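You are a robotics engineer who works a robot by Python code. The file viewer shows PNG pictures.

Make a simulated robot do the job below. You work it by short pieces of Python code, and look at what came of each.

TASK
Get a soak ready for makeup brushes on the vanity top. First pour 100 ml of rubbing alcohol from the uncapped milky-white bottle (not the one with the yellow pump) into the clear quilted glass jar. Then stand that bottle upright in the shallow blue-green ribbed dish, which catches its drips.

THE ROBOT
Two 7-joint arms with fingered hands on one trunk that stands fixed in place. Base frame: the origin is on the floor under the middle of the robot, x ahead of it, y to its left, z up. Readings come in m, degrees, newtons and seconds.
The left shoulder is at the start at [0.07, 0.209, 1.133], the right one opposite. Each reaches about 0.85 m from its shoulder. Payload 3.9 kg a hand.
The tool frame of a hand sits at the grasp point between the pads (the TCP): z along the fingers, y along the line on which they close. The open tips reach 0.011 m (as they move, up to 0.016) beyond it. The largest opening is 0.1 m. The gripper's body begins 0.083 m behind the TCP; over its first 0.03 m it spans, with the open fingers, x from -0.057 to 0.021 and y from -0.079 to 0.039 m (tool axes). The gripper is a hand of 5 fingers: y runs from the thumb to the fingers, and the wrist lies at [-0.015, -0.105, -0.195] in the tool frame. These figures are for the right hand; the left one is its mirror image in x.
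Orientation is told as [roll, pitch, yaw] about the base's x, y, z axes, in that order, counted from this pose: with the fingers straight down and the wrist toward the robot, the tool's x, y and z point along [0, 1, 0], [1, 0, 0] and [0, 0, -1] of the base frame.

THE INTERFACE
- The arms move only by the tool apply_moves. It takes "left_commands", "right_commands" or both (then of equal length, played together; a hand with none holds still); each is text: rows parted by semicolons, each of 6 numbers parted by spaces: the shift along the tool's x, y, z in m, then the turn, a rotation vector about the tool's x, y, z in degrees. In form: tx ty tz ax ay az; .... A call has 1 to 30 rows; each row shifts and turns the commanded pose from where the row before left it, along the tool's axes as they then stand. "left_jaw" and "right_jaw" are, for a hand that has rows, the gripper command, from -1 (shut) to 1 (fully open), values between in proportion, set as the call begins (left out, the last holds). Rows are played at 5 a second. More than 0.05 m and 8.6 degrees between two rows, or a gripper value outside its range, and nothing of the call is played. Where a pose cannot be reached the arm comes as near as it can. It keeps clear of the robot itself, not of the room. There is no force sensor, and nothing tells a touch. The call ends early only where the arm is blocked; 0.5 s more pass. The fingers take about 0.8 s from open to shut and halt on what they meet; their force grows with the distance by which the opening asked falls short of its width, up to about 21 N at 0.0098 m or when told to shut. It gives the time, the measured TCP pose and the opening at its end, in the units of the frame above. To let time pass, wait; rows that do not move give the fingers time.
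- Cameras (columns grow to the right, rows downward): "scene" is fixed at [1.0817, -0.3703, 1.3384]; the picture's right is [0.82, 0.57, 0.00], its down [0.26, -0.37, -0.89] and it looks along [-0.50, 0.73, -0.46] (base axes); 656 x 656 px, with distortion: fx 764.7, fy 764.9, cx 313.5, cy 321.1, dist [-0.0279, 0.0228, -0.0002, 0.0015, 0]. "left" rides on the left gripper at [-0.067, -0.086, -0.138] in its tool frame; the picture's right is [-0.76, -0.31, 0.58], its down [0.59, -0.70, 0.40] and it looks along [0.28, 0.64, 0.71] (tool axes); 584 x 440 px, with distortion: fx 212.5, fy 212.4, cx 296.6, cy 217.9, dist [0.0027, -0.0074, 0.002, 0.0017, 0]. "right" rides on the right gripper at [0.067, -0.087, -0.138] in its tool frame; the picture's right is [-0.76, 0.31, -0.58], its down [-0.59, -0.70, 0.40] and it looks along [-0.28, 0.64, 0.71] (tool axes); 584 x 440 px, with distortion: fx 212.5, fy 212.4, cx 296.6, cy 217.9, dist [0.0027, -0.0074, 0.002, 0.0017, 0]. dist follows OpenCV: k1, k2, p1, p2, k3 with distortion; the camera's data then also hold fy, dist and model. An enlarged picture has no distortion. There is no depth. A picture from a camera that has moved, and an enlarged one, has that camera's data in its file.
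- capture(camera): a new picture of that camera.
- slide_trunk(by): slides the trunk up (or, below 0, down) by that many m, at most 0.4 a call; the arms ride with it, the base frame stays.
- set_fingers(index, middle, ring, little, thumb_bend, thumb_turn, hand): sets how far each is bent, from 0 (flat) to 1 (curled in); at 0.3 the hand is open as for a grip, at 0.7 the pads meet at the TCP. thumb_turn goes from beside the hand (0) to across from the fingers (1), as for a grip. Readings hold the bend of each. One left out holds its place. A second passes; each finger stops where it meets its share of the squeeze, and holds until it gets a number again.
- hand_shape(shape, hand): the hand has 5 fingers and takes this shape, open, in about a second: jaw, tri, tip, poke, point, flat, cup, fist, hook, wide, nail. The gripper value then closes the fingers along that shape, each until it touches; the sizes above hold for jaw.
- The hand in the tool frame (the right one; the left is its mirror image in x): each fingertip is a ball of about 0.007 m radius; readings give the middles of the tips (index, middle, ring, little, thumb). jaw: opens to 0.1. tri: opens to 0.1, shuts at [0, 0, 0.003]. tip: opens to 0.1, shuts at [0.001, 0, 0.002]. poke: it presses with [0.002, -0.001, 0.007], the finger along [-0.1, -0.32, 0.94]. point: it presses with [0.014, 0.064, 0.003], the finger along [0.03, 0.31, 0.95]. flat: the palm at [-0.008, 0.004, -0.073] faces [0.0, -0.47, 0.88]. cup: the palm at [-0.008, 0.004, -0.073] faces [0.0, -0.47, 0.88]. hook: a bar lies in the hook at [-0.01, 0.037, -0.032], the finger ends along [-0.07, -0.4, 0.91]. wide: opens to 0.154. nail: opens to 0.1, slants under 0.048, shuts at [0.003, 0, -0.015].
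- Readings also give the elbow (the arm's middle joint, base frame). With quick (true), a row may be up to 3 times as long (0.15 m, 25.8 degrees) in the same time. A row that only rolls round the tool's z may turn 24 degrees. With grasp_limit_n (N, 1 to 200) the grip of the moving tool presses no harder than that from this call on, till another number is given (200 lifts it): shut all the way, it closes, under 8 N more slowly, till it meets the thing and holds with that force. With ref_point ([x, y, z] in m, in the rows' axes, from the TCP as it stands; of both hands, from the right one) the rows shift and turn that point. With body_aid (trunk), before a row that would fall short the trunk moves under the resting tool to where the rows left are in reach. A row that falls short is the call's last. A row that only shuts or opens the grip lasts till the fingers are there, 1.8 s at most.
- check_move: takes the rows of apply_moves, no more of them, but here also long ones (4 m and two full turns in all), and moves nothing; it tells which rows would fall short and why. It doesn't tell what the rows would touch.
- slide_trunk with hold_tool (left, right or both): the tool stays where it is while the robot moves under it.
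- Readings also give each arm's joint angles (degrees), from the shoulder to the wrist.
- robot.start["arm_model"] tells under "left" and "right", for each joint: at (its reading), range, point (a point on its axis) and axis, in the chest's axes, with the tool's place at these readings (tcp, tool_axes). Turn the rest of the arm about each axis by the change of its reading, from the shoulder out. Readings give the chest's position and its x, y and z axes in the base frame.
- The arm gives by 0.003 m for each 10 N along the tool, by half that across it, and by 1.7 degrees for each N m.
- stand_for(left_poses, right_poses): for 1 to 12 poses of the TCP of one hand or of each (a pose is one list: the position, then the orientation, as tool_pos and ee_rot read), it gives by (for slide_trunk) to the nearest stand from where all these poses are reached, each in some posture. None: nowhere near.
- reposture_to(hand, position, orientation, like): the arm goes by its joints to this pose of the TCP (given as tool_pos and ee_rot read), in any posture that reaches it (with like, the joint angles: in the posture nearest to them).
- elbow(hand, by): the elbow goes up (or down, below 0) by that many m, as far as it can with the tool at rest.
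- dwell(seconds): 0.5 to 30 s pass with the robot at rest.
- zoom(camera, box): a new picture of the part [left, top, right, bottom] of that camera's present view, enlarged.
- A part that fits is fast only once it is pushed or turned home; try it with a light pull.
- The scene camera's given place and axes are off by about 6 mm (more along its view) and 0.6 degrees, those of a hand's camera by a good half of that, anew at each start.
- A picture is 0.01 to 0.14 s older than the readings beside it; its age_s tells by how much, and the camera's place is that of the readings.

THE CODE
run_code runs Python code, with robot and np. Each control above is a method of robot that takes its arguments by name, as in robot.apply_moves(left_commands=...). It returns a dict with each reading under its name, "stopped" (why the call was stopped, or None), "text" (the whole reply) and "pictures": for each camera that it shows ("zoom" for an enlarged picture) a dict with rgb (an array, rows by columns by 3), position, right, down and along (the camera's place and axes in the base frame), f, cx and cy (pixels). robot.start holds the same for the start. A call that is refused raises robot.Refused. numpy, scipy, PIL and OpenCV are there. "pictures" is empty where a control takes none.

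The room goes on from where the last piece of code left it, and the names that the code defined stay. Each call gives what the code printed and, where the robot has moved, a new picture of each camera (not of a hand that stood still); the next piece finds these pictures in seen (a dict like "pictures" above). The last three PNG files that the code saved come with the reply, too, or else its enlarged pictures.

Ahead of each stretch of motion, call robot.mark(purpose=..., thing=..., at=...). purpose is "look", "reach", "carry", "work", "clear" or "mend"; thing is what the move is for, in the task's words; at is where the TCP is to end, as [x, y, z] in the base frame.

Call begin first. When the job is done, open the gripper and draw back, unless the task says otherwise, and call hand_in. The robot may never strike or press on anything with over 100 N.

Request:
begin()

```text
The code runs in /workdir/runs/start0.
time: 0.0
left_tool_pos: [0.492, 0.3772, 1.1716]
left_ee_rot: [0.0, 0.0, 17.5]
left_grip_width: 0.0998
left_shape: jaw
left_bend: [0.3, 0.3, 0.3, 0.3, 0.3, 0.98]
left_fingertips: [[-0.0064, 0.0548, -0.0002], [0.011, 0.0572, 0.004], [0.0283, 0.058, 0.0005], [0.0434, 0.0542, -0.0207], [0.0001, -0.058, 0.0033]]
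left_joint angles: [169.6, -19.9, -41.5, 107.1, 59.1, -55.5, -23.3]
left_elbow: [0.1422, 0.1304, 1.402]
right_tool_pos: [0.5885, -0.0006, 1.1784]
right_ee_rot: [0.1, 0.0, 17.6]
right_grip_width: 0.0999
right_shape: jaw
right_bend: [0.3, 0.3, 0.3, 0.3, 0.3, 0.98]
right_fingertips: [[0.0065, 0.0551, 0.0002], [-0.0112, 0.0568, 0.004], [-0.0279, 0.0572, -0.0002], [-0.043, 0.0532, -0.0207], [-0.0001, -0.0577, 0.0029]]
right_joint angles: [155.8, 8.1, 37.0, 81.8, -19.6, -56.4, 38.6]
right_elbow: [0.2058, -0.231, 1.3877]
trunk travel left (down, up): [-0.775, 0.065]
chest position: [-0.001, 0.0006, 1.1345]
chest axes: [[1.0, 0.0, 0.0], [0.0, 1.0, 0.0], [0.0, 0.0, 1.0]]
at 0 s; pictures: scene, right, left
```

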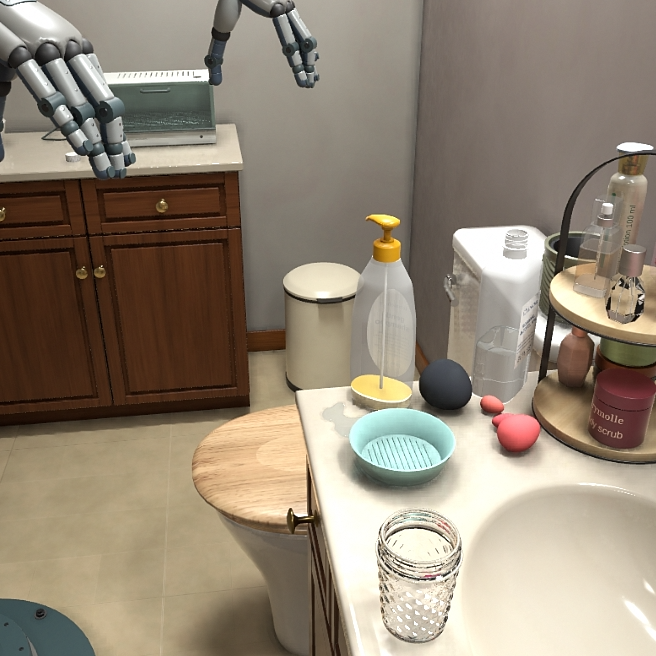

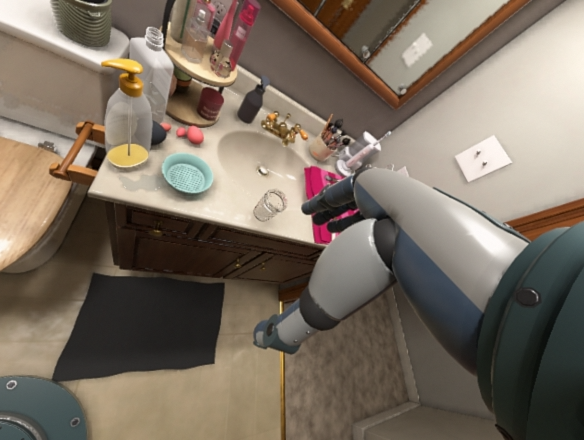

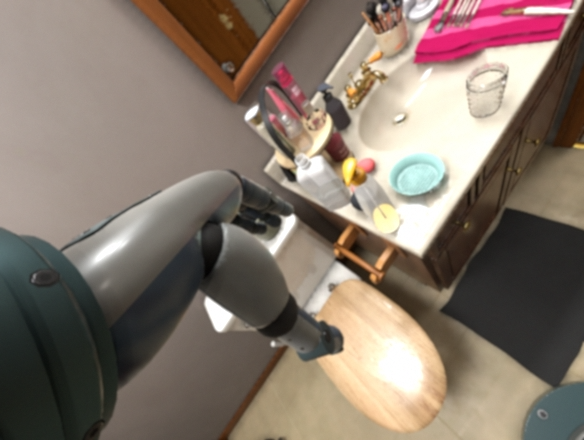

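```python
import numpy as np, cv2, json
from PIL import Image
print(robot.start.keys())
for k,v in robot.start['pictures'].items():
    print(k,{kk:(vv if kk!='rgb' else vv.shape) for kk,vv in v.items()})
print(robot.start['arm_model'])
z1=robot.zoom(camera='scene',box=[430,200,600,420])
print({kk:(vv if kk!='rgb' else vv.shape) for kk,vv in z1['pictures']['zoom'].items()})
z2=robot.zoom(camera='scene',box=[330,480,510,656])
z3=robot.zoom(camera='scene',box=[320,340,560,520])
```

```text
dict_keys(['stopped', 'text', 'time', 'left_tool_pos', 'left_ee_rot', 'left_grip_width', 'left_shape', 'left_bend', 'left_fingertips', 'left_joint angles', 'left_elbow', 'right_tool_pos', 'right_ee_rot', 'right_grip_width', 'right_shape', 'right_bend', 'right_fingertips', 'right_joint angles', 'right_elbow', 'trunk travel left (down, up)', 'chest position', 'chest axes', 'pictures', 'arm_model'])
scene {'position': array([ 1.0817, -0.3703,  1.3384]), 'right': array([0.8239, 0.5667, 0.    ]), 'down': array([ 0.2578, -0.3749, -0.8905]), 'along': array([-0.5046,  0.7337, -0.455 ]), 'f': 764.7, 'cx': 313.5, 'cy': 321.1, 'fy': 764.9, 'dist': array([-0.0279,  0.0228, -0.0002,  0.0015,  0.    ]), 'model': 'radial', 'age_s': 0.053, 'rgb': (656, 656, 3)}
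right {'position': array([0.4851, 0.038 , 1.3151]), 'right': array([ 0.5211, -0.6297,  0.5763]), 'down': array([-0.4926, -0.7732, -0.3994]), 'along': array([ 0.697 , -0.0757, -0.7131]), 'f': 212.5, 'cx': 296.6, 'cy': 217.9, 'fy': 212.4, 'dist': array([ 0.0027, -0.0074,  0.002 ,  0.0017,  0.    ]), 'model': 'radial', 'age_s': 0.049, 'rgb': (440, 584, 3)}
left {'position': array([0.4271, 0.2877, 1.3088]), 'right': array([-0.0637, -0.8137, -0.5777]), 'down': array([-0.8475,  0.3499, -0.3991]), 'along': array([ 0.527 ,  0.4642, -0.7119]), 'f': 212.5, 'cx': 296.6, 'cy': 217.9, 'fy': 212.4, 'dist': array([ 0.0027, -0.0074,  0.002 ,  0.0017,  0.    ]), 'model': 'radial', 'age_s': 0.032, 'rgb': (440, 584, 3)}
{'left': {'at': [169.6, -19.88, -41.54, 107.11, 59.11, -55.51, -23.34], 'range': [[-66.0, 170.0], [-23.0, 147.0], [-147.0, 147.0], [2.0, 144.0], [-164.0, 164.0], [-164.0, 164.0], [-172.0, 172.0]], 'point': [[0.07, 0.1395, 0.0], [0.07, 0.2087, 0.0], [0.0847, 0.1793, 0.08], [0.142, 0.1292, 0.2691], [0.2282, 0.2001, 0.2757], [0.3869, 0.3595, 0.2323], [0.4184, 0.3695, 0.1884]], 'axis': [[0.0, -1.0, 0.0], [-0.9836, 0.0, 0.1806], [-0.1698, 0.3401, -0.9249], [-0.6063, 0.7039, 0.3701], [-0.6926, -0.6961, 0.1893], [0.2136, -0.7663, 0.6059], [-0.5739, -0.1812, 0.7986]], 'slides': [False, False, False, False, False, False, False], 'tcp': [0.4917, 0.3769, 0.0374], 'tool_axes': [[-0.3011, 0.9536, 0.0], [0.9536, 0.3011, 0.0], [0.0, 0.0, -1.0]]}, 'right': {'at': [155.83, 8.07, 36.98, 81.8, -19.59, -56.39, 38.56], 'range': [[-66.0, 170.0], [-23.0, 147.0], [-147.0, 147.0], [2.0, 144.0], [-164.0, 164.0], [-164.0, 164.0], [-172.0, 172.0]], 'point': [[0.07, -0.1395, 0.0], [0.07, -0.2088, 0.0], [0.105, -0.2209, 0.0781], [0.2095, -0.2315, 0.2528], [0.3058, -0.1768, 0.2676], [0.4921, -0.0463, 0.2405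], [0.5237, -0.0364, 0.1966]], 'axis': [[0.0, -1.0, 0.0], [0.9123, 0.0, -0.4095], [0.4054, -0.1404, 0.9033], [-0.5029, 0.7909, 0.3486], [0.8134, 0.5695, -0.1187], [0.902, -0.4254, -0.0739], [0.5745, 0.1811, -0.7982]], 'slides': [False, False, False, False, False, False, False], 'tcp': [0.5881, -0.0004, 0.0456], 'tool_axes': [[-0.3009, 0.9537, -0.0002], [0.9537, 0.3009, 0.0007], [0.0008, 0.0, -1.0]]}}
{'position': array([ 1.0817, -0.3703,  1.3384]), 'right': array([0.8239, 0.5667, 0.    ]), 'down': array([ 0.2578, -0.3749, -0.8905]), 'along': array([-0.5046,  0.7337, -0.455 ]), 'f': 2274.8, 'cx': -272.5, 'cy': 360.9, 'age_s': 0.053, 'rgb': (656, 656, 3)}
at 0 s; pictures: 002_zoom.png, 003_zoom.png, 004_zoom.png
```

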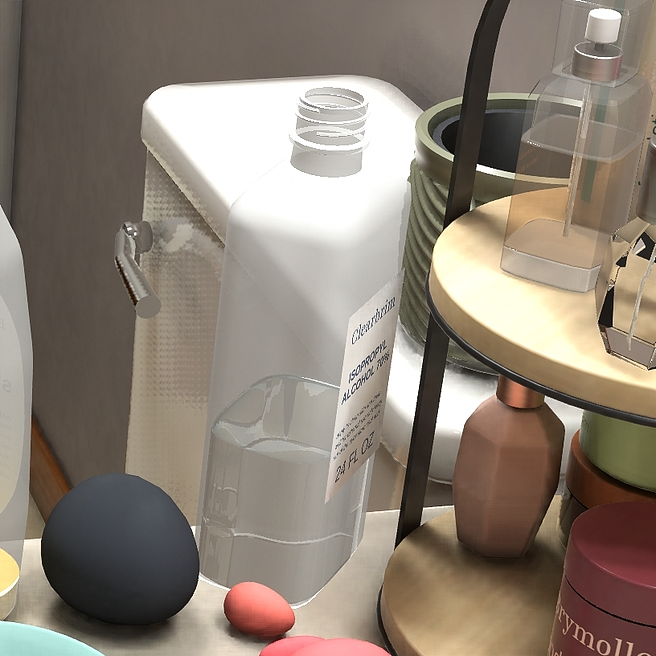

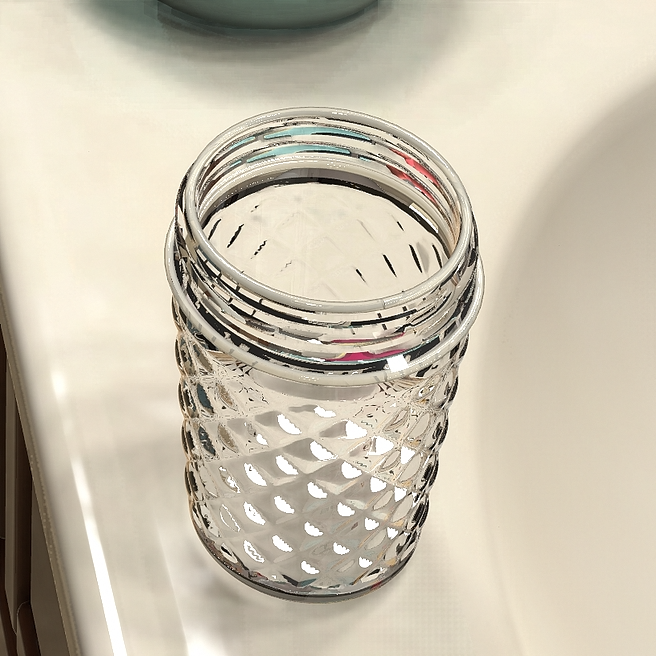

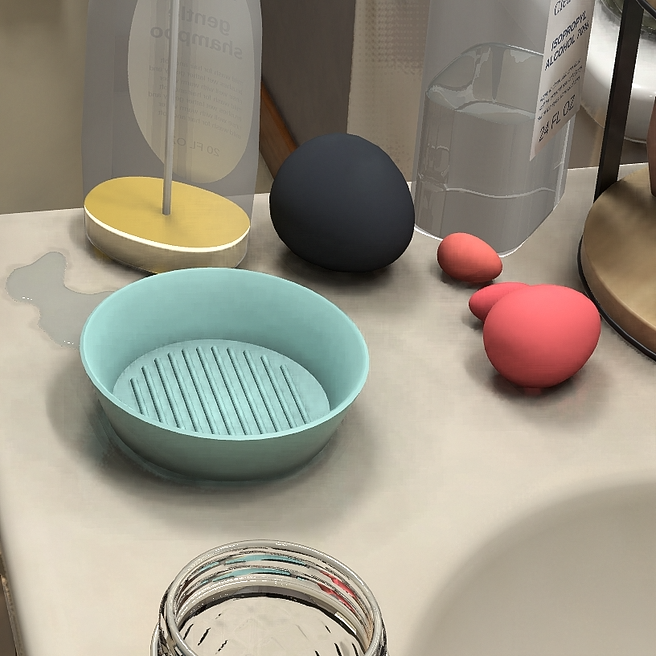

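```python
Z={}
Z['s_bottle']=z1['pictures']['zoom'];Z['s_jar']=z2['pictures']['zoom'];Z['s_dish']=z3['pictures']['zoom']
S0=robot.start['pictures']
Z['r_bottle']=robot.zoom(camera='right',box=[80,10,240,190])['pictures']['zoom']
Z['r_jar']=robot.zoom(camera='right',box=[150,120,310,260])['pictures']['zoom']
Z['l_bottle']=robot.zoom(camera='left',box=[260,100,450,260])['pictures']['zoom']
for k in ['r_bottle','r_jar','l_bottle']: print(k,{kk:(vv if kk!='rgb' else vv.shape) for kk,vv in Z[k].items()})
```

```text
r_bottle {'position': array([0.4851, 0.038 , 1.3151]), 'right': array([ 0.5211, -0.6297,  0.5763]), 'down': array([-0.4926, -0.7732, -0.3994]), 'along': array([ 0.697 , -0.0757, -0.7131]), 'f': 498.3, 'cx': 622.9, 'cy': 508.3, 'age_s': 0.049, 'rgb': (443, 584, 3)}
r_jar {'position': array([0.4851, 0.038 , 1.3151]), 'right': array([ 0.5211, -0.6297,  0.5763]), 'down': array([-0.4926, -0.7732, -0.3994]), 'along': array([ 0.697 , -0.0757, -0.7131]), 'f': 668.2, 'cx': 503.1, 'cy': 310.6, 'age_s': 0.049, 'rgb': (443, 584, 3)}
l_bottle {'position': array([0.4271, 0.2877, 1.3088]), 'right': array([-0.0637, -0.8137, -0.5777]), 'down': array([-0.8475,  0.3499, -0.3991]), 'along': array([ 0.527 ,  0.4642, -0.7119]), 'f': 585.4, 'cx': 131.3, 'cy': 326.7, 'age_s': 0.032, 'rgb': (443, 584, 3)}
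at 0 s; pictures: 005_zoom.png, 006_zoom.png, 007_zoom.png
```

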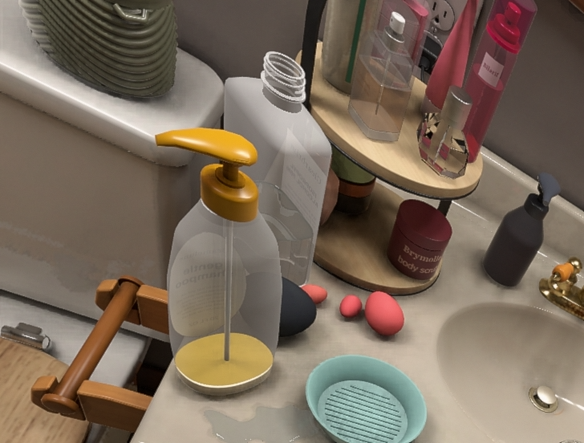

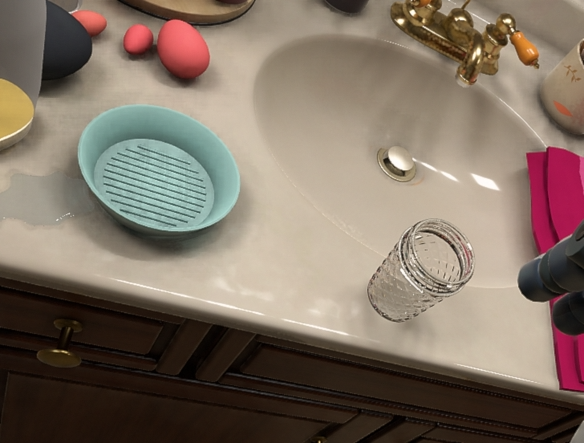

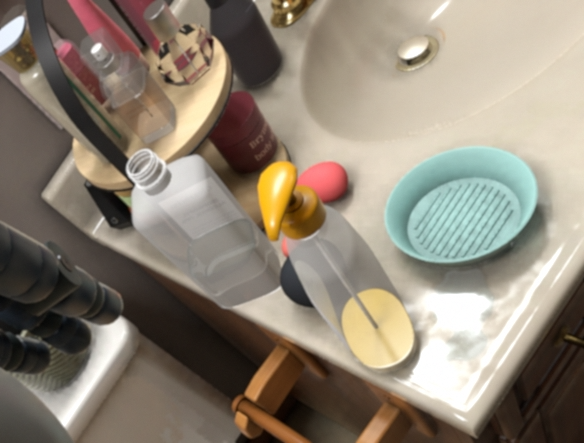

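```python
def ray(P,u,v):
    if 'dist' in P:
        K=np.array([[P['f'],0,P['cx']],[0,P.get('fy',P['f']),P['cy']],[0,0,1]])
        x,y=cv2.undistortPoints(np.array([[[u,v]]],float),K,np.array(P['dist'],float))[0,0]
    else:
        x=(u-P['cx'])/P['f'];y=(v-P['cy'])/P['f']
    d=np.array(P['along'])+x*np.array(P['right'])+y*np.array(P['down'])
    return np.array(P['position']),d/np.linalg.norm(d)
def tri(obs):
    A=np.zeros((3,3));b=np.zeros(3);R=[]
    for P,u,v in obs:
        o,d=ray(P,u,v);M=np.eye(3)-np.outer(d,d);A+=M;b+=M@o;R.append((o,M))
    X=np.linalg.solve(A,b)
    return X,[round(float(np.linalg.norm(M@(X-o))),4) for o,M in R]
def onz(P,u,v,z):
    o,d=ray(P,u,v);return o+d*(z-o[2])/d[2]
def proj(P,X):
    X=np.atleast_2d(X)-np.array(P['position'])
    c=np.stack([X@np.array(P['right']),X@np.array(P['down']),X@np.array(P['along'])],1)
    if 'dist' in P:
        K=np.array([[P['f'],0,P['cx']],[0,P.get('fy',P['f']),P['cy']],[0,0,1]])
        return cv2.projectPoints(c,np.zeros(3),np.zeros(3),K,np.array(P['dist'],float))[0][:,0]
    return np.stack([P['f']*c[:,0]/c[:,2]+P['cx'],P['f']*c[:,1]/c[:,2]+P['cy']],1)
np.set_printoptions(precision=4,suppress=True)
print('mouth',tri([(Z['s_bottle'],333,99),(Z['r_bottle'],285,66),(Z['l_bottle'],144,163)]))
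print('jar mouth',tri([(Z['s_jar'],329,207),(Z['r_jar'],442,252),(S0['left'],488,74)]))
print('dish rim',tri([(Z['s_dish'],225,352),(Z['r_jar'],159,168),(Z['l_bottle'],461,205)]))
print('pump tube bottom',tri([(Z['s_dish'],167,212),(Z['r_bottle'],227,360),(Z['l_bottle'],378,327)]))
print('drain',tri([(Z['r_jar'],400,159),(Z['l_bottle'],413,48)]))
print('pink big',tri([(Z['s_dish'],542,335),(Z['r_jar'],183,49),(Z['l_bottle'],322,182)]))
print('small',tri([(Z['s_dish'],469,258),(Z['r_bottle'],311,294)]))
print('pump tip',tri([(S0['scene'],367,219),(Z['r_bottle'],158,138),(Z['l_bottle'],274,239)]))
Z['s_pump']=robot.zoom(camera='scene',box=[320,200,480,420])['pictures']['zoom']
Z['l_jar']=robot.zoom(camera='left',box=[420,30,560,150])['pictures']['zoom']
Z['l_b2']=robot.zoom(camera='left',box=[280,135,380,225])['pictures']['zoom']
```

```text
mouth (array([0.7979, 0.4568, 1.0168]), [0.0072, 0.0034, 0.0047])
jar mouth (array([0.8817, 0.0682, 0.8968]), [0.0044, 0.0017, 0.0033])
dish rim (array([0.7649, 0.2563, 0.8319]), [0.0058, 0.002, 0.0041])
pump tube bottom (array([0.6858, 0.3496, 0.822 ]), [0.0052, 0.0043, 0.0037])
drain (array([1.1355, 0.2138, 0.6795]), [0.0003, 0.0003])
pink big (array([0.865 , 0.3556, 0.822 ]), [0.0045, 0.0039, 0.0025])
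small (array([0.8122, 0.4042, 0.8148]), [0.0047, 0.0047])
pump tip (array([0.6525, 0.3611, 1.0353]), [0.0043, 0.0041, 0.0041])
at 0 s; pictures: 008_zoom.png, 009_zoom.png, 010_zoom.png
```

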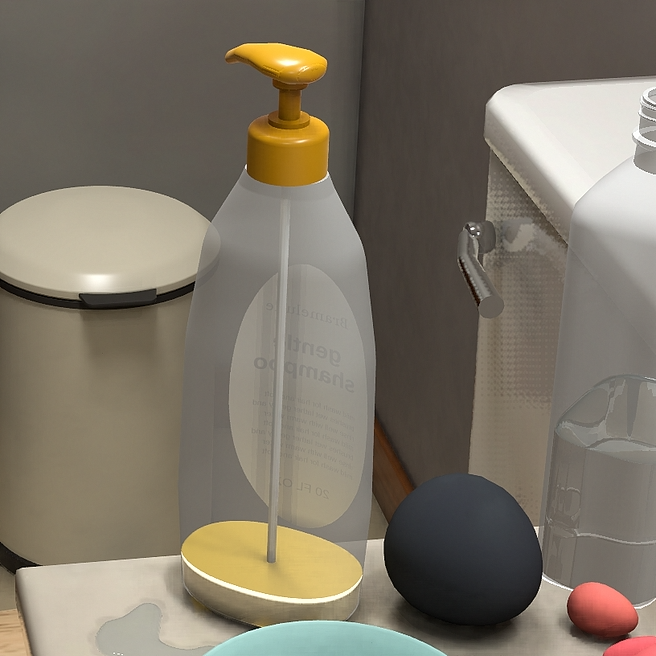

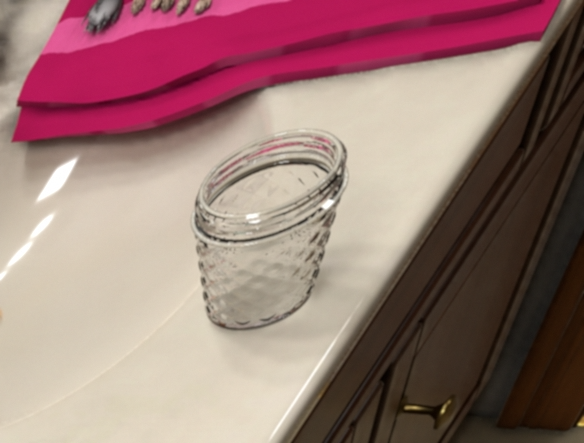

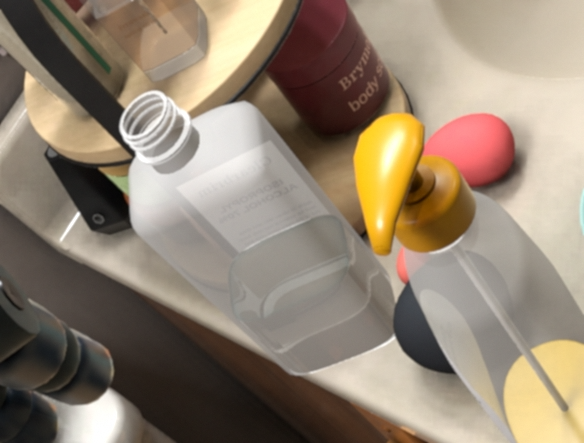

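```python
def ortho(P,z,x0=0.55,x1=1.25,y0=-0.15,y1=0.65,res=0.001):
    xs=np.arange(x1,x0,-res);ys=np.arange(y1,y0,-res)
    X,Y=np.meshgrid(xs,ys,indexing='ij')
    pts=np.stack([X.ravel(),Y.ravel(),np.full(X.size,z)],1)
    uv=proj(P,pts).astype(np.float32).reshape(X.shape+(2,))
    im=cv2.remap(np.ascontiguousarray(P['rgb']),uv[...,0],uv[...,1],cv2.INTER_LINEAR)
    for x in np.arange(np.ceil(x0*10)/10,x1,0.1):
        r=int((x1-x)/res);cv2.line(im,(0,r),(im.shape[1],r),(0,255,0),1);cv2.putText(im,'%.1f'%x,(2,r-2),0,0.45,(255,255,0),1)
    for y in np.arange(np.ceil(y0*10)/10,y1,0.1):
        c=int((y1-y)/res);cv2.line(im,(c,0),(c,im.shape[0]),(0,255,0),1);cv2.putText(im,'%.1f'%y,(c+2,12),0,0.45,(255,255,0),1)
    return im
for k in ['scene','right','left']:
    Image.fromarray(ortho(S0[k],0.80)).save(f'o_{k}.png')
```

```text
at 0 s; pictures: o_scene.png, o_right.png, o_left.png
```

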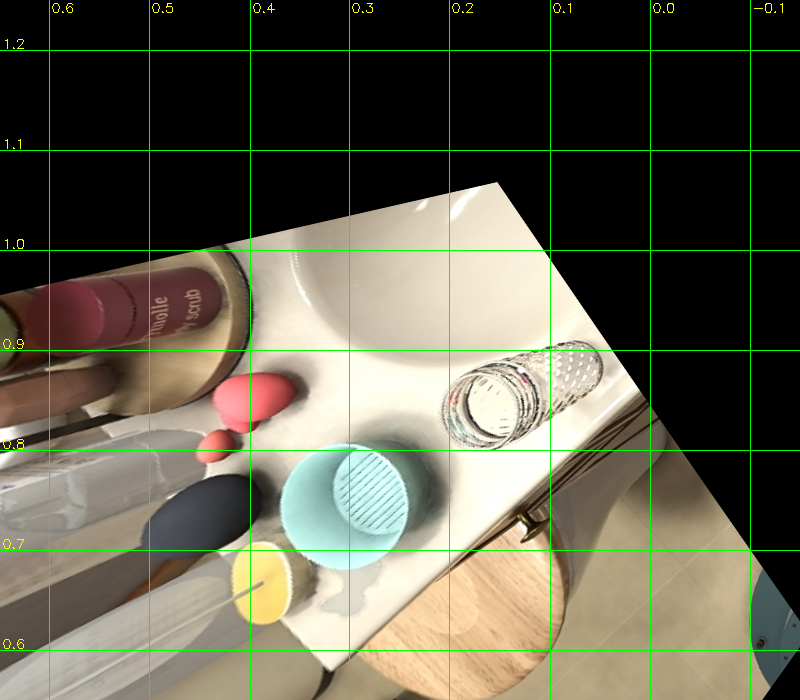

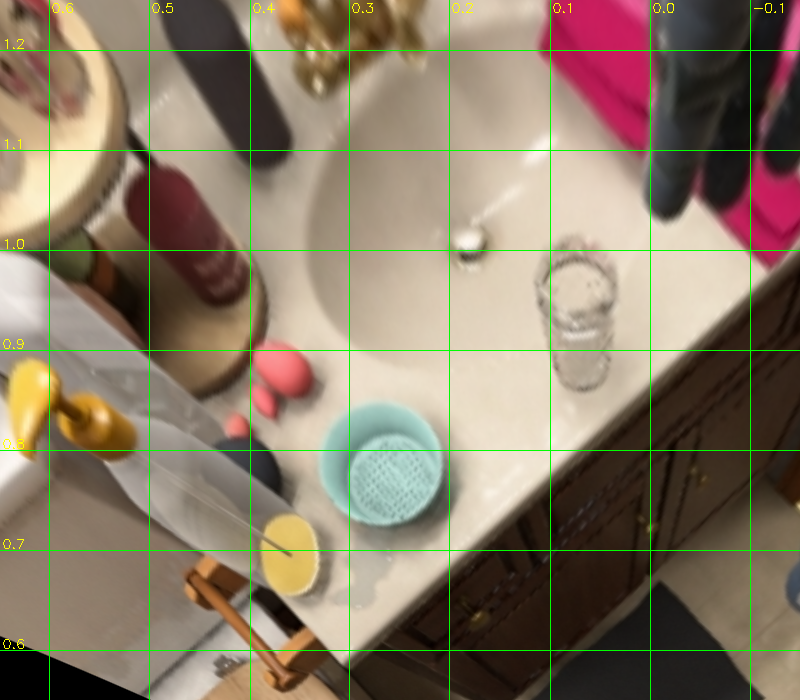

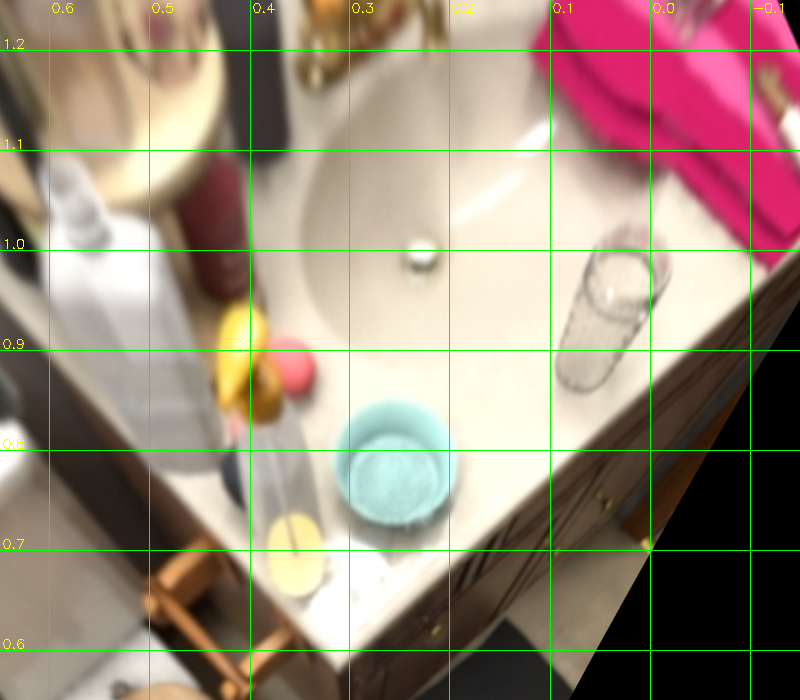

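```python
def zoom(cam,box,name=None):
    P=robot.zoom(camera=cam,box=[int(b) for b in box])['pictures']['zoom']
    if name: Z[name]=P
    return P
def zoomat(cam,Pfull,X,half,name=None):
    u,v=proj(Pfull,X)[0]
    H,W=Pfull['rgb'].shape[:2]
    hh=half*H/W
    l=min(max(u-half,0),W-2*half);t=min(max(v-hh,0),H-2*hh)
    return zoom(cam,[l,t,l+2*half,t+2*hh],name)
zoom('scene',[450,300,560,410],'s_bb')
zoom('scene',[460,215,570,325],'s_bt')
zoom('right',[105,15,205,105],'r_bt')
```

```text
at 0 s; pictures: 011_zoom.png, 012_zoom.png, 013_zoom.png
```

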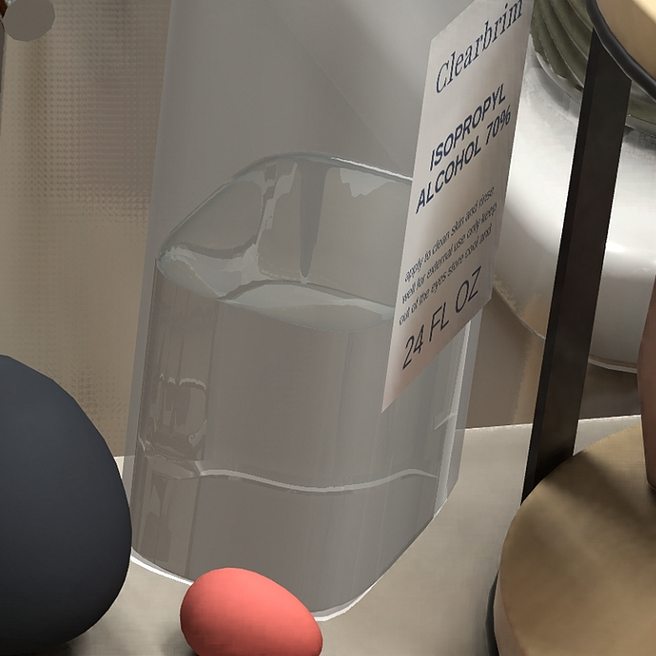

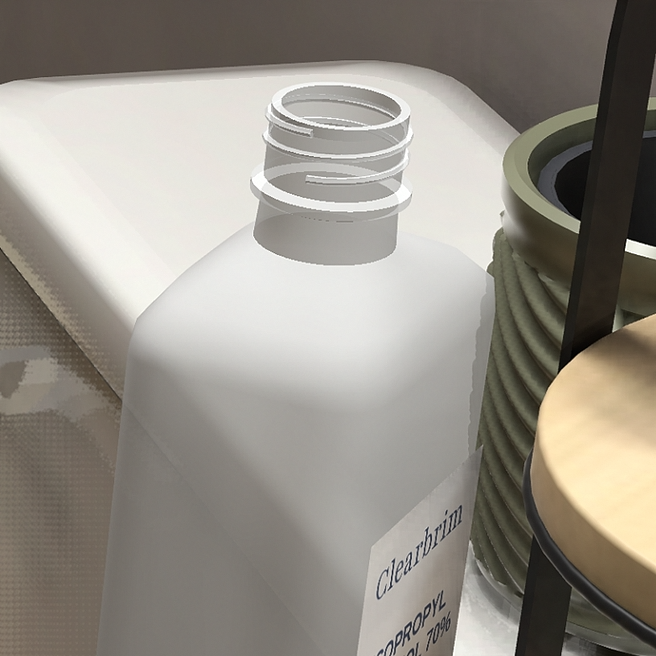

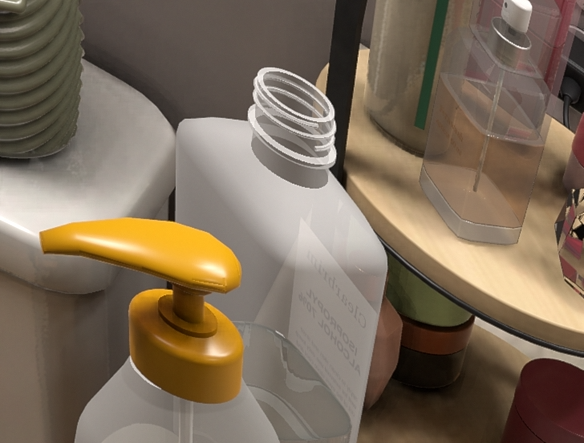

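```python
feats={'mouth':[0.798,0.457,1.017],'jar':[0.882,0.068,0.897],'dish':[0.765,0.256,0.832],'tube':[0.686,0.35,0.822],'pump':[0.675,0.355,1.03],'pink':[0.855,0.365,0.822],'corner':[0.59,0.305,0.80]}
for cam in ['scene','right','left']:
    tiles=[]
    for n,X in feats.items():
        half={'scene':58,'right':30,'left':32}[cam]
        if n=='dish' and cam!='scene': half=38
        P=zoomat(cam,S0[cam],X,half,cam[0]+'_f_'+n)
        Image.fromarray(P['rgb']).save(f'tmp_{cam[0]}_{n}.png')
def montage(keys,fn,cols=3):
    ims=[Z[k]['rgb'].copy() for k in keys]
    h=max(i.shape[0] for i in ims);w=max(i.shape[1] for i in ims)
    rows=(len(ims)+cols-1)//cols
    M=np.zeros((rows*h,cols*w,3),np.uint8)
    for i,im in enumerate(ims):
        M[(i//cols)*h:(i//cols)*h+im.shape[0],(i%cols)*w:(i%cols)*w+im.shape[1]]=im
    Image.fromarray(M).save(fn)
for c in 'srl':
    montage([c+'_f_'+n for n in ['mouth','jar','dish','pump']],f'm_{c}.png',2)
    print(Z[c+'_f_jar']['rgb'].shape)
```

```text
(656, 656, 3)
(443, 584, 3)
(443, 584, 3)
at 0 s; pictures: m_s.png, m_r.png, m_l.png
```

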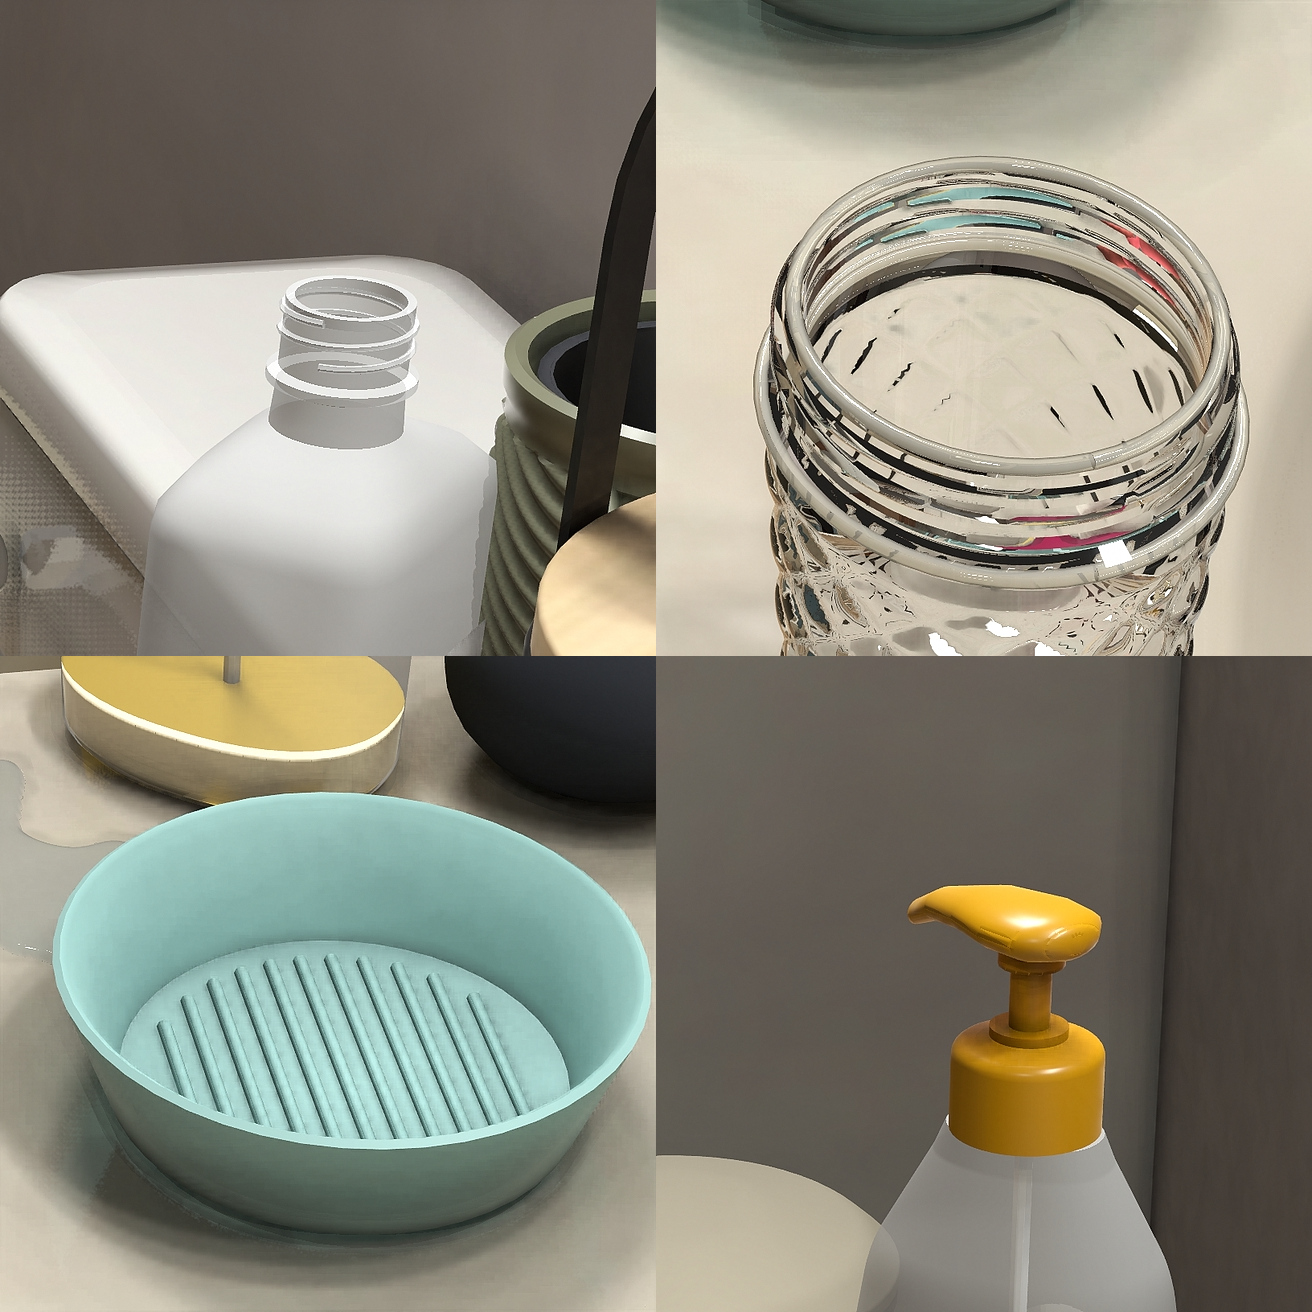

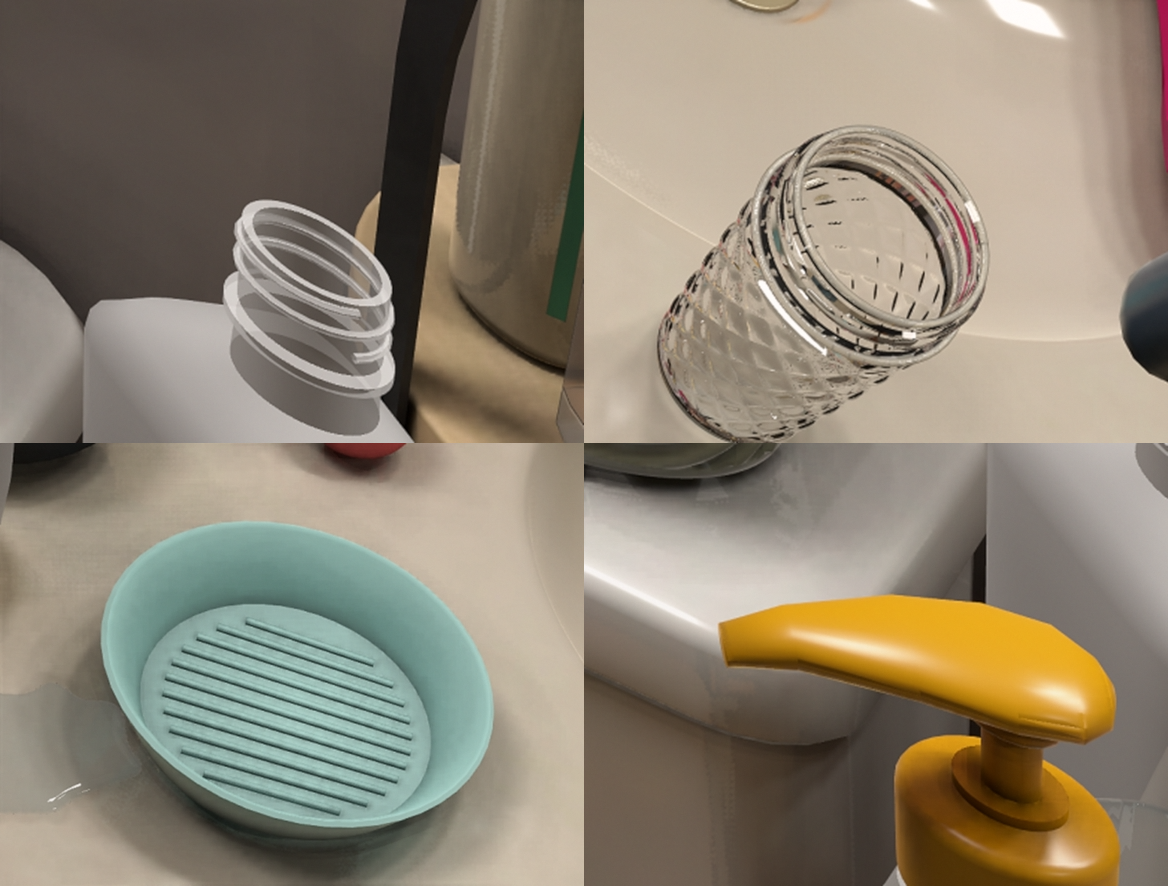

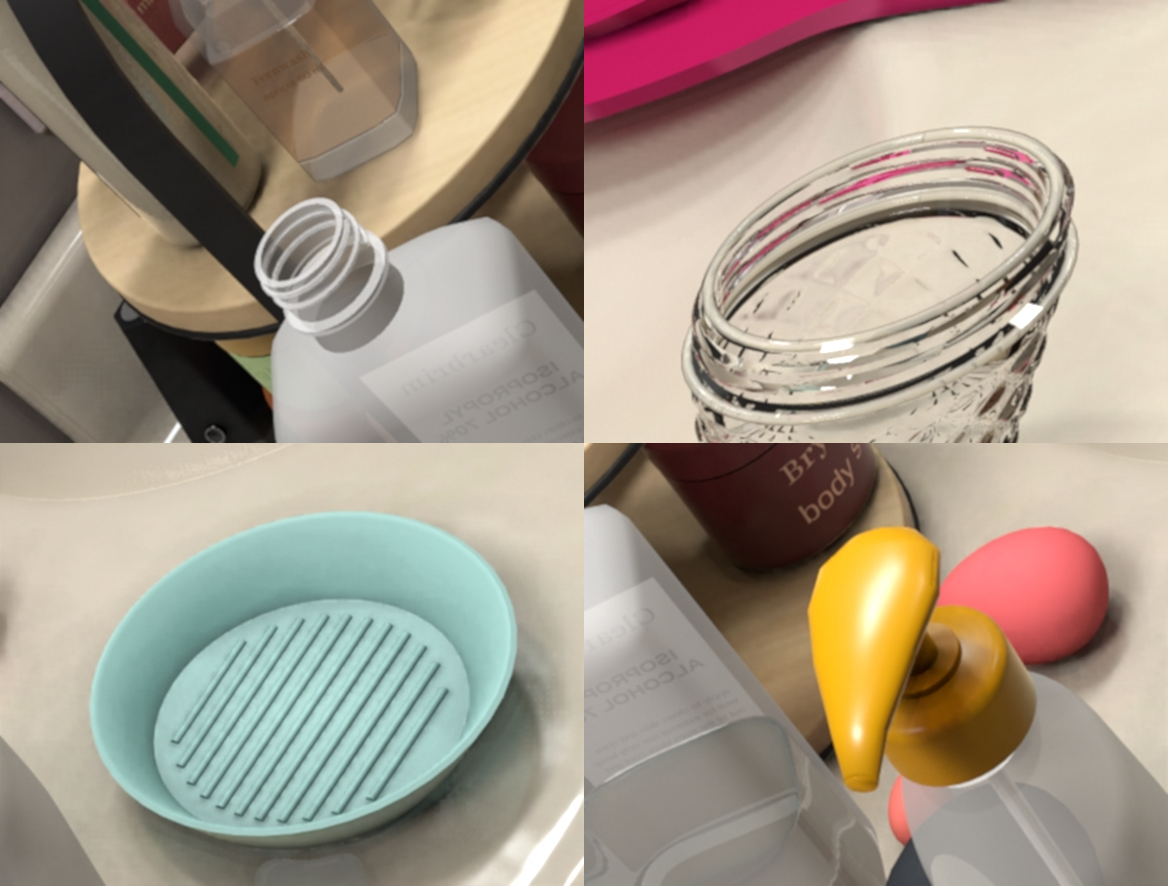

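```python
from scipy.spatial.transform import Rotation as Rot
from scipy.optimize import least_squares
def eeR(rpy):
    R0=np.array([[0,1,0],[1,0,0],[0,0,-1]],float).T
    return Rot.from_euler('xyz',rpy,degrees=True).as_matrix()@R0
def toRPY(R):
    R0=np.array([[0,1,0],[1,0,0],[0,0,-1]],float).T
    return Rot.from_matrix(R@R0.T).as_euler('xyz',degrees=True)
def corr(P,c):
    # c: 3 shift, 3 rotvec in the camera's own axes
    Rm=np.stack([P['right'],P['down'],P['along']],1)
    U,_,Vt=np.linalg.svd(Rm);Rm=U@Vt
    Q=dict(P);Rn=Rm@Rot.from_rotvec(c[3:]).as_matrix()
    Q['position']=np.array(P['position'])+Rm@c[:3]
    Q['right'],Q['down'],Q['along']=Rn.T
    return Q
circ={
'mouth':[('s_f_mouth',[(286,297),(417,303),(351,278),(351,322)]),
 ('r_f_mouth',[(243,217),(267,200),(320,216),(370,254),(391,293),(368,310),(315,294),(262,254)]),
 ('l_f_mouth',[(255,265),(275,222),(322,197),(342,220),(322,264),(275,290)])],
'jar':[('s_f_jar',[(138,295),(349,164),(568,325),(354,464)]),
 ('r_f_jar',[(213,195),(281,130),(400,260),(334,326),(251,282),(361,175)]),
 ('l_f_jar',[(123,300),(206,345),(376,303),(475,180),(391,131),(226,180)])],
'dish':[('s_f_dish',[(53,299),(330,136),(652,329),(360,492)]),
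 ('r_f_dish',[(102,192),(250,78),(493,262),(345,384)]),
 ('l_f_dish',[(91,262),(370,69),(517,189),(245,393)])],
'floor':[('s_f_dish',[(120,394),(320,284),(568,424)]),
 ('r_f_dish',[(141,247),(255,161),(430,297)]),
 ('l_f_dish',[(154,297),(360,157),(470,252)])]}
pts={'tube':[('s_f_dish',232,24),('r_bottle',227,360),('l_bottle',378,327)],
 'ptip':[('s_f_pump',253,258),('r_f_pump',139,201),('l_f_pump',277,343)],
 'stem':[('s_f_pump',374,368),('r_f_pump',427,343)],
 'pink':[('s_dish',542,335),('r_jar',183,49),('l_f_pump',438,152)],
 'straw':[('s_bottle',569,237),('r_bt',476,190),('l_f_mouth',339,89)],
}
def solve(verbose=True):
    cn=list(circ);pn=list(pts)
    x0=[np.zeros(18)]
    init={'mouth':[0.798,0.457,1.017,0.014],'jar':[0.882,0.068,0.897,0.031],'dish':[0.765,0.256,0.832,0.06],'floor':[0.765,0.256,0.80,0.045]}
    for n in cn:x0.append(init[n])
    for n in pn:x0.append(tri([(Z[k],u,v) for k,u,v in pts[n]])[0])
    x0=np.concatenate(x0)
    ci={'s':0,'r':6,'l':12}
    def f(x):
        r=[]
        r+=list(x[0:6]/np.array([.004,.004,.007,.007,.007,.007]))
        r+=list(x[6:12]/np.array([.002,.002,.003,.004,.004,.004]))
        r+=list(x[12:18]/np.array([.002,.002,.003,.004,.004,.004]))
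        i=18
        for n in cn:
            c=x[i:i+4];i+=4
            for k,ps in circ[n]:
                Q=corr(Z[k],x[ci[k[0]]:ci[k[0]]+6])
                for u,v in ps:
                    X=onz(Q,u,v,c[2]);r.append((np.hypot(*(X[:2]-c[:2]))-c[3])/0.0005)
        r+=list((x[26:28]-x[30:32])/0.0003)
        for n in pn:
            X=x[i:i+3];i+=3
            for k,u,v in pts[n]:
                Q=corr(Z[k],x[ci[k[0]]:ci[k[0]]+6]);o,d=ray(Q,u,v)
                e=(X-o)-d*((X-o)@d);r+=list(e/0.001)
        return np.array(r)
    s=least_squares(f,x0,loss='soft_l1')
    x=s.x
    if verbose:
        print('cost',s.cost,'cams',x[:18].reshape(3,6))
        i=18
        for n in cn:print(n,x[i:i+4]);i+=4
        for n in pn:print(n,x[i:i+3]);i+=3
        print(np.round(f(x),1))
    return x
xs=solve()
C={'s':xs[0:6],'r':xs[6:12],'l':xs[12:18]}
```

```text
cost 13.621487553398032 cams [[ 0.0001  0.0027  0.0037 -0.0056 -0.0005  0.0028]
 [-0.0004  0.0002 -0.004   0.0011  0.0011 -0.0003]
 [-0.0001 -0.0011  0.0009  0.0013  0.0008 -0.0034]]
mouth [0.8    0.4599 1.0138 0.0134]
jar [0.8851 0.0669 0.8959 0.0306]
dish [0.7688 0.2563 0.8304 0.0583]
floor [0.7687 0.2563 0.8029 0.0445]
tube [0.6876 0.3502 0.8165]
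ptip [0.6528 0.3622 1.0309]
stem [0.6875 0.3506 1.0168]
pink [0.8672 0.3556 0.8183]
straw [0.8968 0.462  0.9777]
[ 0.   0.7  0.5 -0.8 -0.1  0.4 -0.2  0.1 -1.3  0.3  0.3 -0.1 -0.  -0.6
  0.3  0.3  0.2 -0.8 -0.3  0.  -0.5 -0.6 -0.4  0.8  0.8 -0.8 -0.6  0.9
  0.9 -0.3 -0.4  0.   0.8 -0.1 -0.3  0.8  0.1  0.1  0.3 -0.1 -0.6  0.5
 -0.1  0.7 -1.1 -2.3  1.5 -0.7  1.7 -0.5  0.7 -0.3  0.   0.5  0.3  0.5
 -0.5  0.1 -0.1 -0.2 -0.7 -0.1 -0.   0.2  0.2 -0.  -0.1 -0.3  0.1 -0.3
  0.4 -0.1  0.1  0.1 -0.1 -0.6 -0.5 -0.2  0.2 -0.1 -0.   0.3  0.7  0.3
  0.6  0.8  1.1 -0.6 -0.4 -0.8 -0.  -0.3 -0.1 -0.  -0.  -0.   0.   0.
  0.   0.4  0.5  0.5  0.2 -0.1  0.1 -0.6 -0.3 -0.6 -0.  -0.  -0.1  0.
  0.   0.1 -0.   0.  -0. ]
at 0 s; pictures: none, as the robot has not moved
```

```python
def Zc(k): return corr(Z[k],C[k[0]])
zoom('left',[300,160,360,215],'l_bb')
# label corners
print('label TL',tri([(Zc('s_bt'),371,546),(Zc('l_f_mouth'),535,290)]))
print('label TR',tri([(Zc('s_bt'),482,445),(Zc('l_f_mouth'),360,372),(Zc('r_bt'),302,215)]))
print('label BL',tri([(Zc('s_bb'),382,412),(Zc('l_f_pump'),161,265)]))
def local(P,z,c,h=0.07,res=0.00025):
    xs_=np.arange(c[0]+h,c[0]-h,-res);ys=np.arange(c[1]+h,c[1]-h,-res)
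    X,Y=np.meshgrid(xs_,ys,indexing='ij')
    p=np.stack([X.ravel(),Y.ravel(),np.full(X.size,z)],1)
    uv=proj(P,p).astype(np.float32).reshape(X.shape+(2,))
    im=cv2.remap(np.ascontiguousarray(P['rgb']),uv[...,0],uv[...,1],cv2.INTER_LINEAR)
    for d in np.arange(-0.06,0.061,0.02):
        r=int((h-d)/res);col=(0,255,0) if abs(d)>1e-6 else (255,0,0)
        cv2.line(im,(0,r),(im.shape[1],r),col,1);cv2.line(im,(r,0),(r,im.shape[0]),col,1)
    return im
c=[0.8,0.46]
M=np.vstack([np.hstack([local(Zc('s_bb'),z,c),local(Zc('l_bb'),z,c)]) for z in [0.799,0.865]])
Image.fromarray(M).save('loc.png')
Image.fromarray(Z['l_bb']['rgb']).save('lbb.png')
```

```text
label TL (array([0.8272, 0.43  , 0.9371]), [0.0003, 0.0003])
label TR (array([0.8293, 0.4874, 0.9382]), [0.0005, 0.0005, 0.0006])
label BL (array([0.8321, 0.4328, 0.8579]), [0.0074, 0.0074])
at 0 s; pictures: loc.png, lbb.png
```

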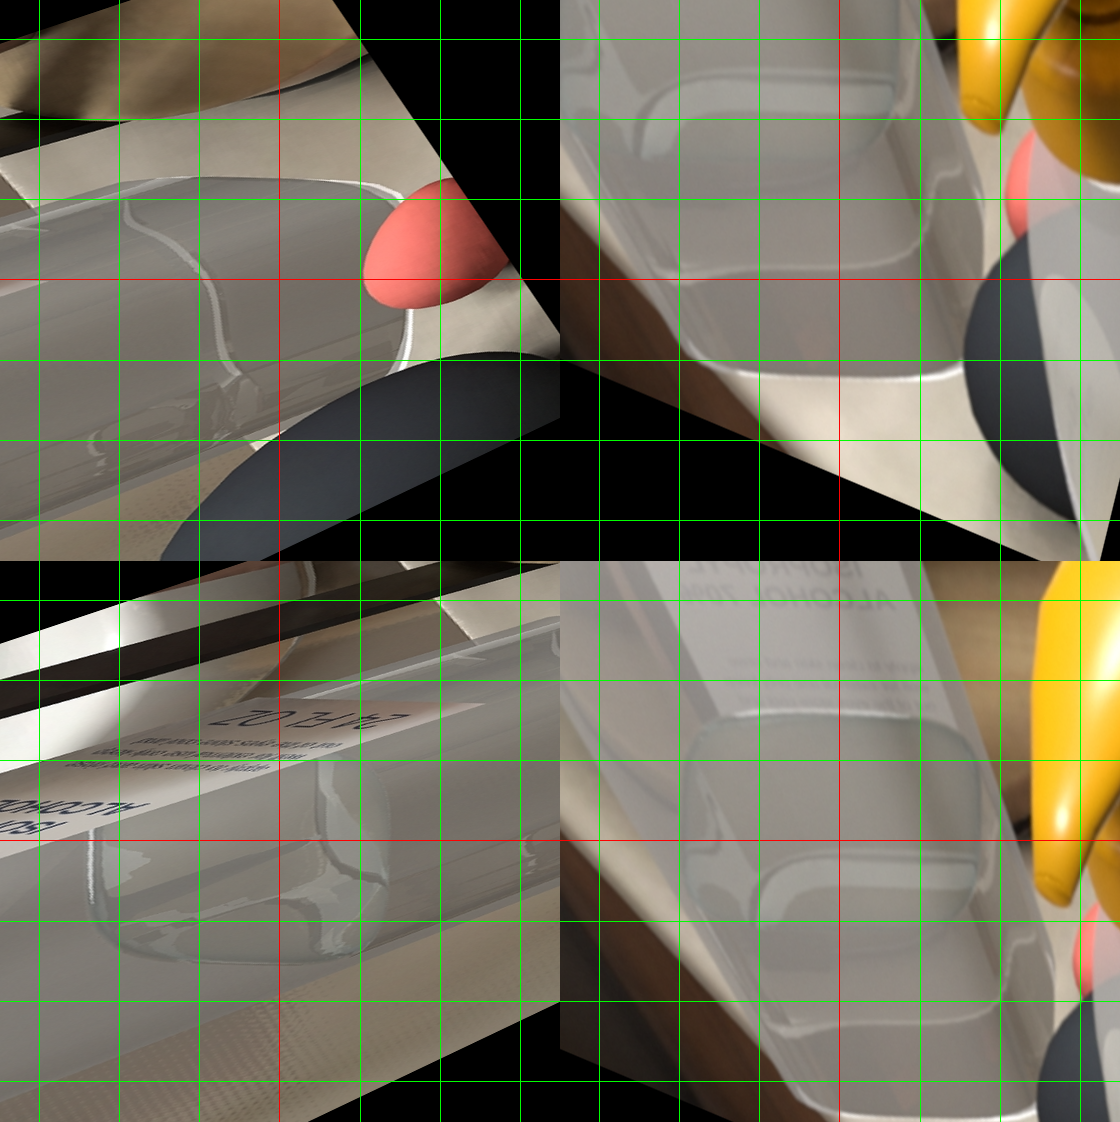

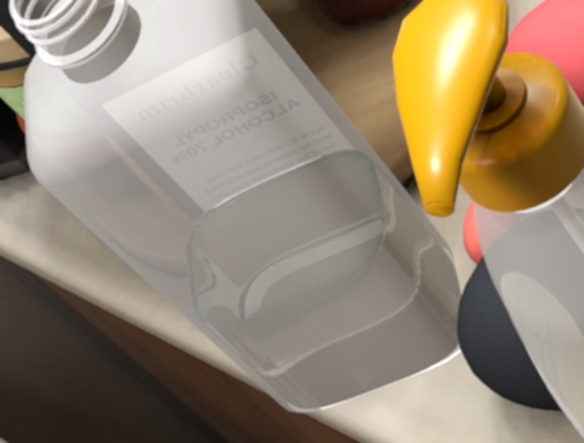

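```python
def sup(a,b,n,N=96):
    t=np.linspace(0,2*np.pi,N,endpoint=False)
    return np.stack([b*np.sign(np.cos(t))*np.abs(np.cos(t))**(2/n),a*np.sign(np.sin(t))*np.abs(np.sin(t))**(2/n)],1)
liq=[('s_bb',[(157,262),(190,218),(235,177),(290,152),(340,160),(408,176),(185,287),(250,316),(320,330),(380,326)]),
 ('l_bb',[(188,252),(200,216),(240,192),(300,164),(350,149),(375,166),(385,215),(375,255),(195,295),(210,326)])]
def f(p):
    cx,cy,z,a,b,n,yaw=p;r=[]
    for k,ps in liq:
        for u,v in ps:
            X=onz(Zc(k),u,v,z)[:2]-[cx,cy]
            c_,s_=np.cos(yaw),np.sin(yaw);lx=c_*X[0]+s_*X[1];ly=-s_*X[0]+c_*X[1]
            q=(abs(lx/b)**n+abs(ly/a)**n)**(1/n)
            r.append((q-1)*np.hypot(lx,ly)/q/0.0005)
    r+=[(cx-0.8)/0.001,(cy-0.46)/0.001]
    return r
s=least_squares(f,[0.8,0.46,0.868,0.037,0.027,4,-0.03]);print(s.x,np.round(s.fun,1))
def draw(P,curves,fn=None,col=(255,0,0),im=None):
    if im is None: im=P['rgb'].copy()
    for cv_ in curves:
        uv=proj(P,cv_)
        cv2.polylines(im,[np.round(uv*16).astype(np.int32)],True,col,1,cv2.LINE_AA,4)
    if fn: Image.fromarray(im).save(fn)
    return im
BZ=0.799
def bottle_rings(prof):
    out=[]
    for h,a,b,n in prof:
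        q=sup(a,b,n);out.append(np.c_[q,np.full(len(q),h)])
    return out
Rb=Rot.from_euler('z',-2,degrees=True).as_matrix();pb=np.array([0.8,0.46,BZ])
prof=[(0,0.035,0.0255,4),(0.005,0.038,0.0283,4),(0.07,0.038,0.0283,4),(0.14,0.038,0.0283,4),(0.165,0.038,0.0283,4),(0.19,0.0135,0.0135,2),(0.2148,0.0134,0.0134,2)]
rings=[r@Rb.T+pb for r in bottle_rings(prof)]
a=draw(Zc('s_bt'),rings);b=draw(Zc('s_bb'),rings)
Image.fromarray(np.hstack([a,b])).save('ov1.png')
a=draw(Zc('l_b2'),rings);b=draw(Zc('r_bt'),rings)
Image.fromarray(np.hstack([a,b])).save('ov2.png')
```

```text
[ 0.8004  0.4599  0.8706  0.037   0.0268  4.3346 -0.0232] [-0.8 -0.6 -0.3  0.8 -1.   1.8 -2.   3.6 -0.6 -0.6 -0.5  1.3  0.2  0.4
 -1.1  0.  -0.   0.2 -2.4  1.6  0.4 -0.1]
at 0 s; pictures: ov1.png, ov2.png
```

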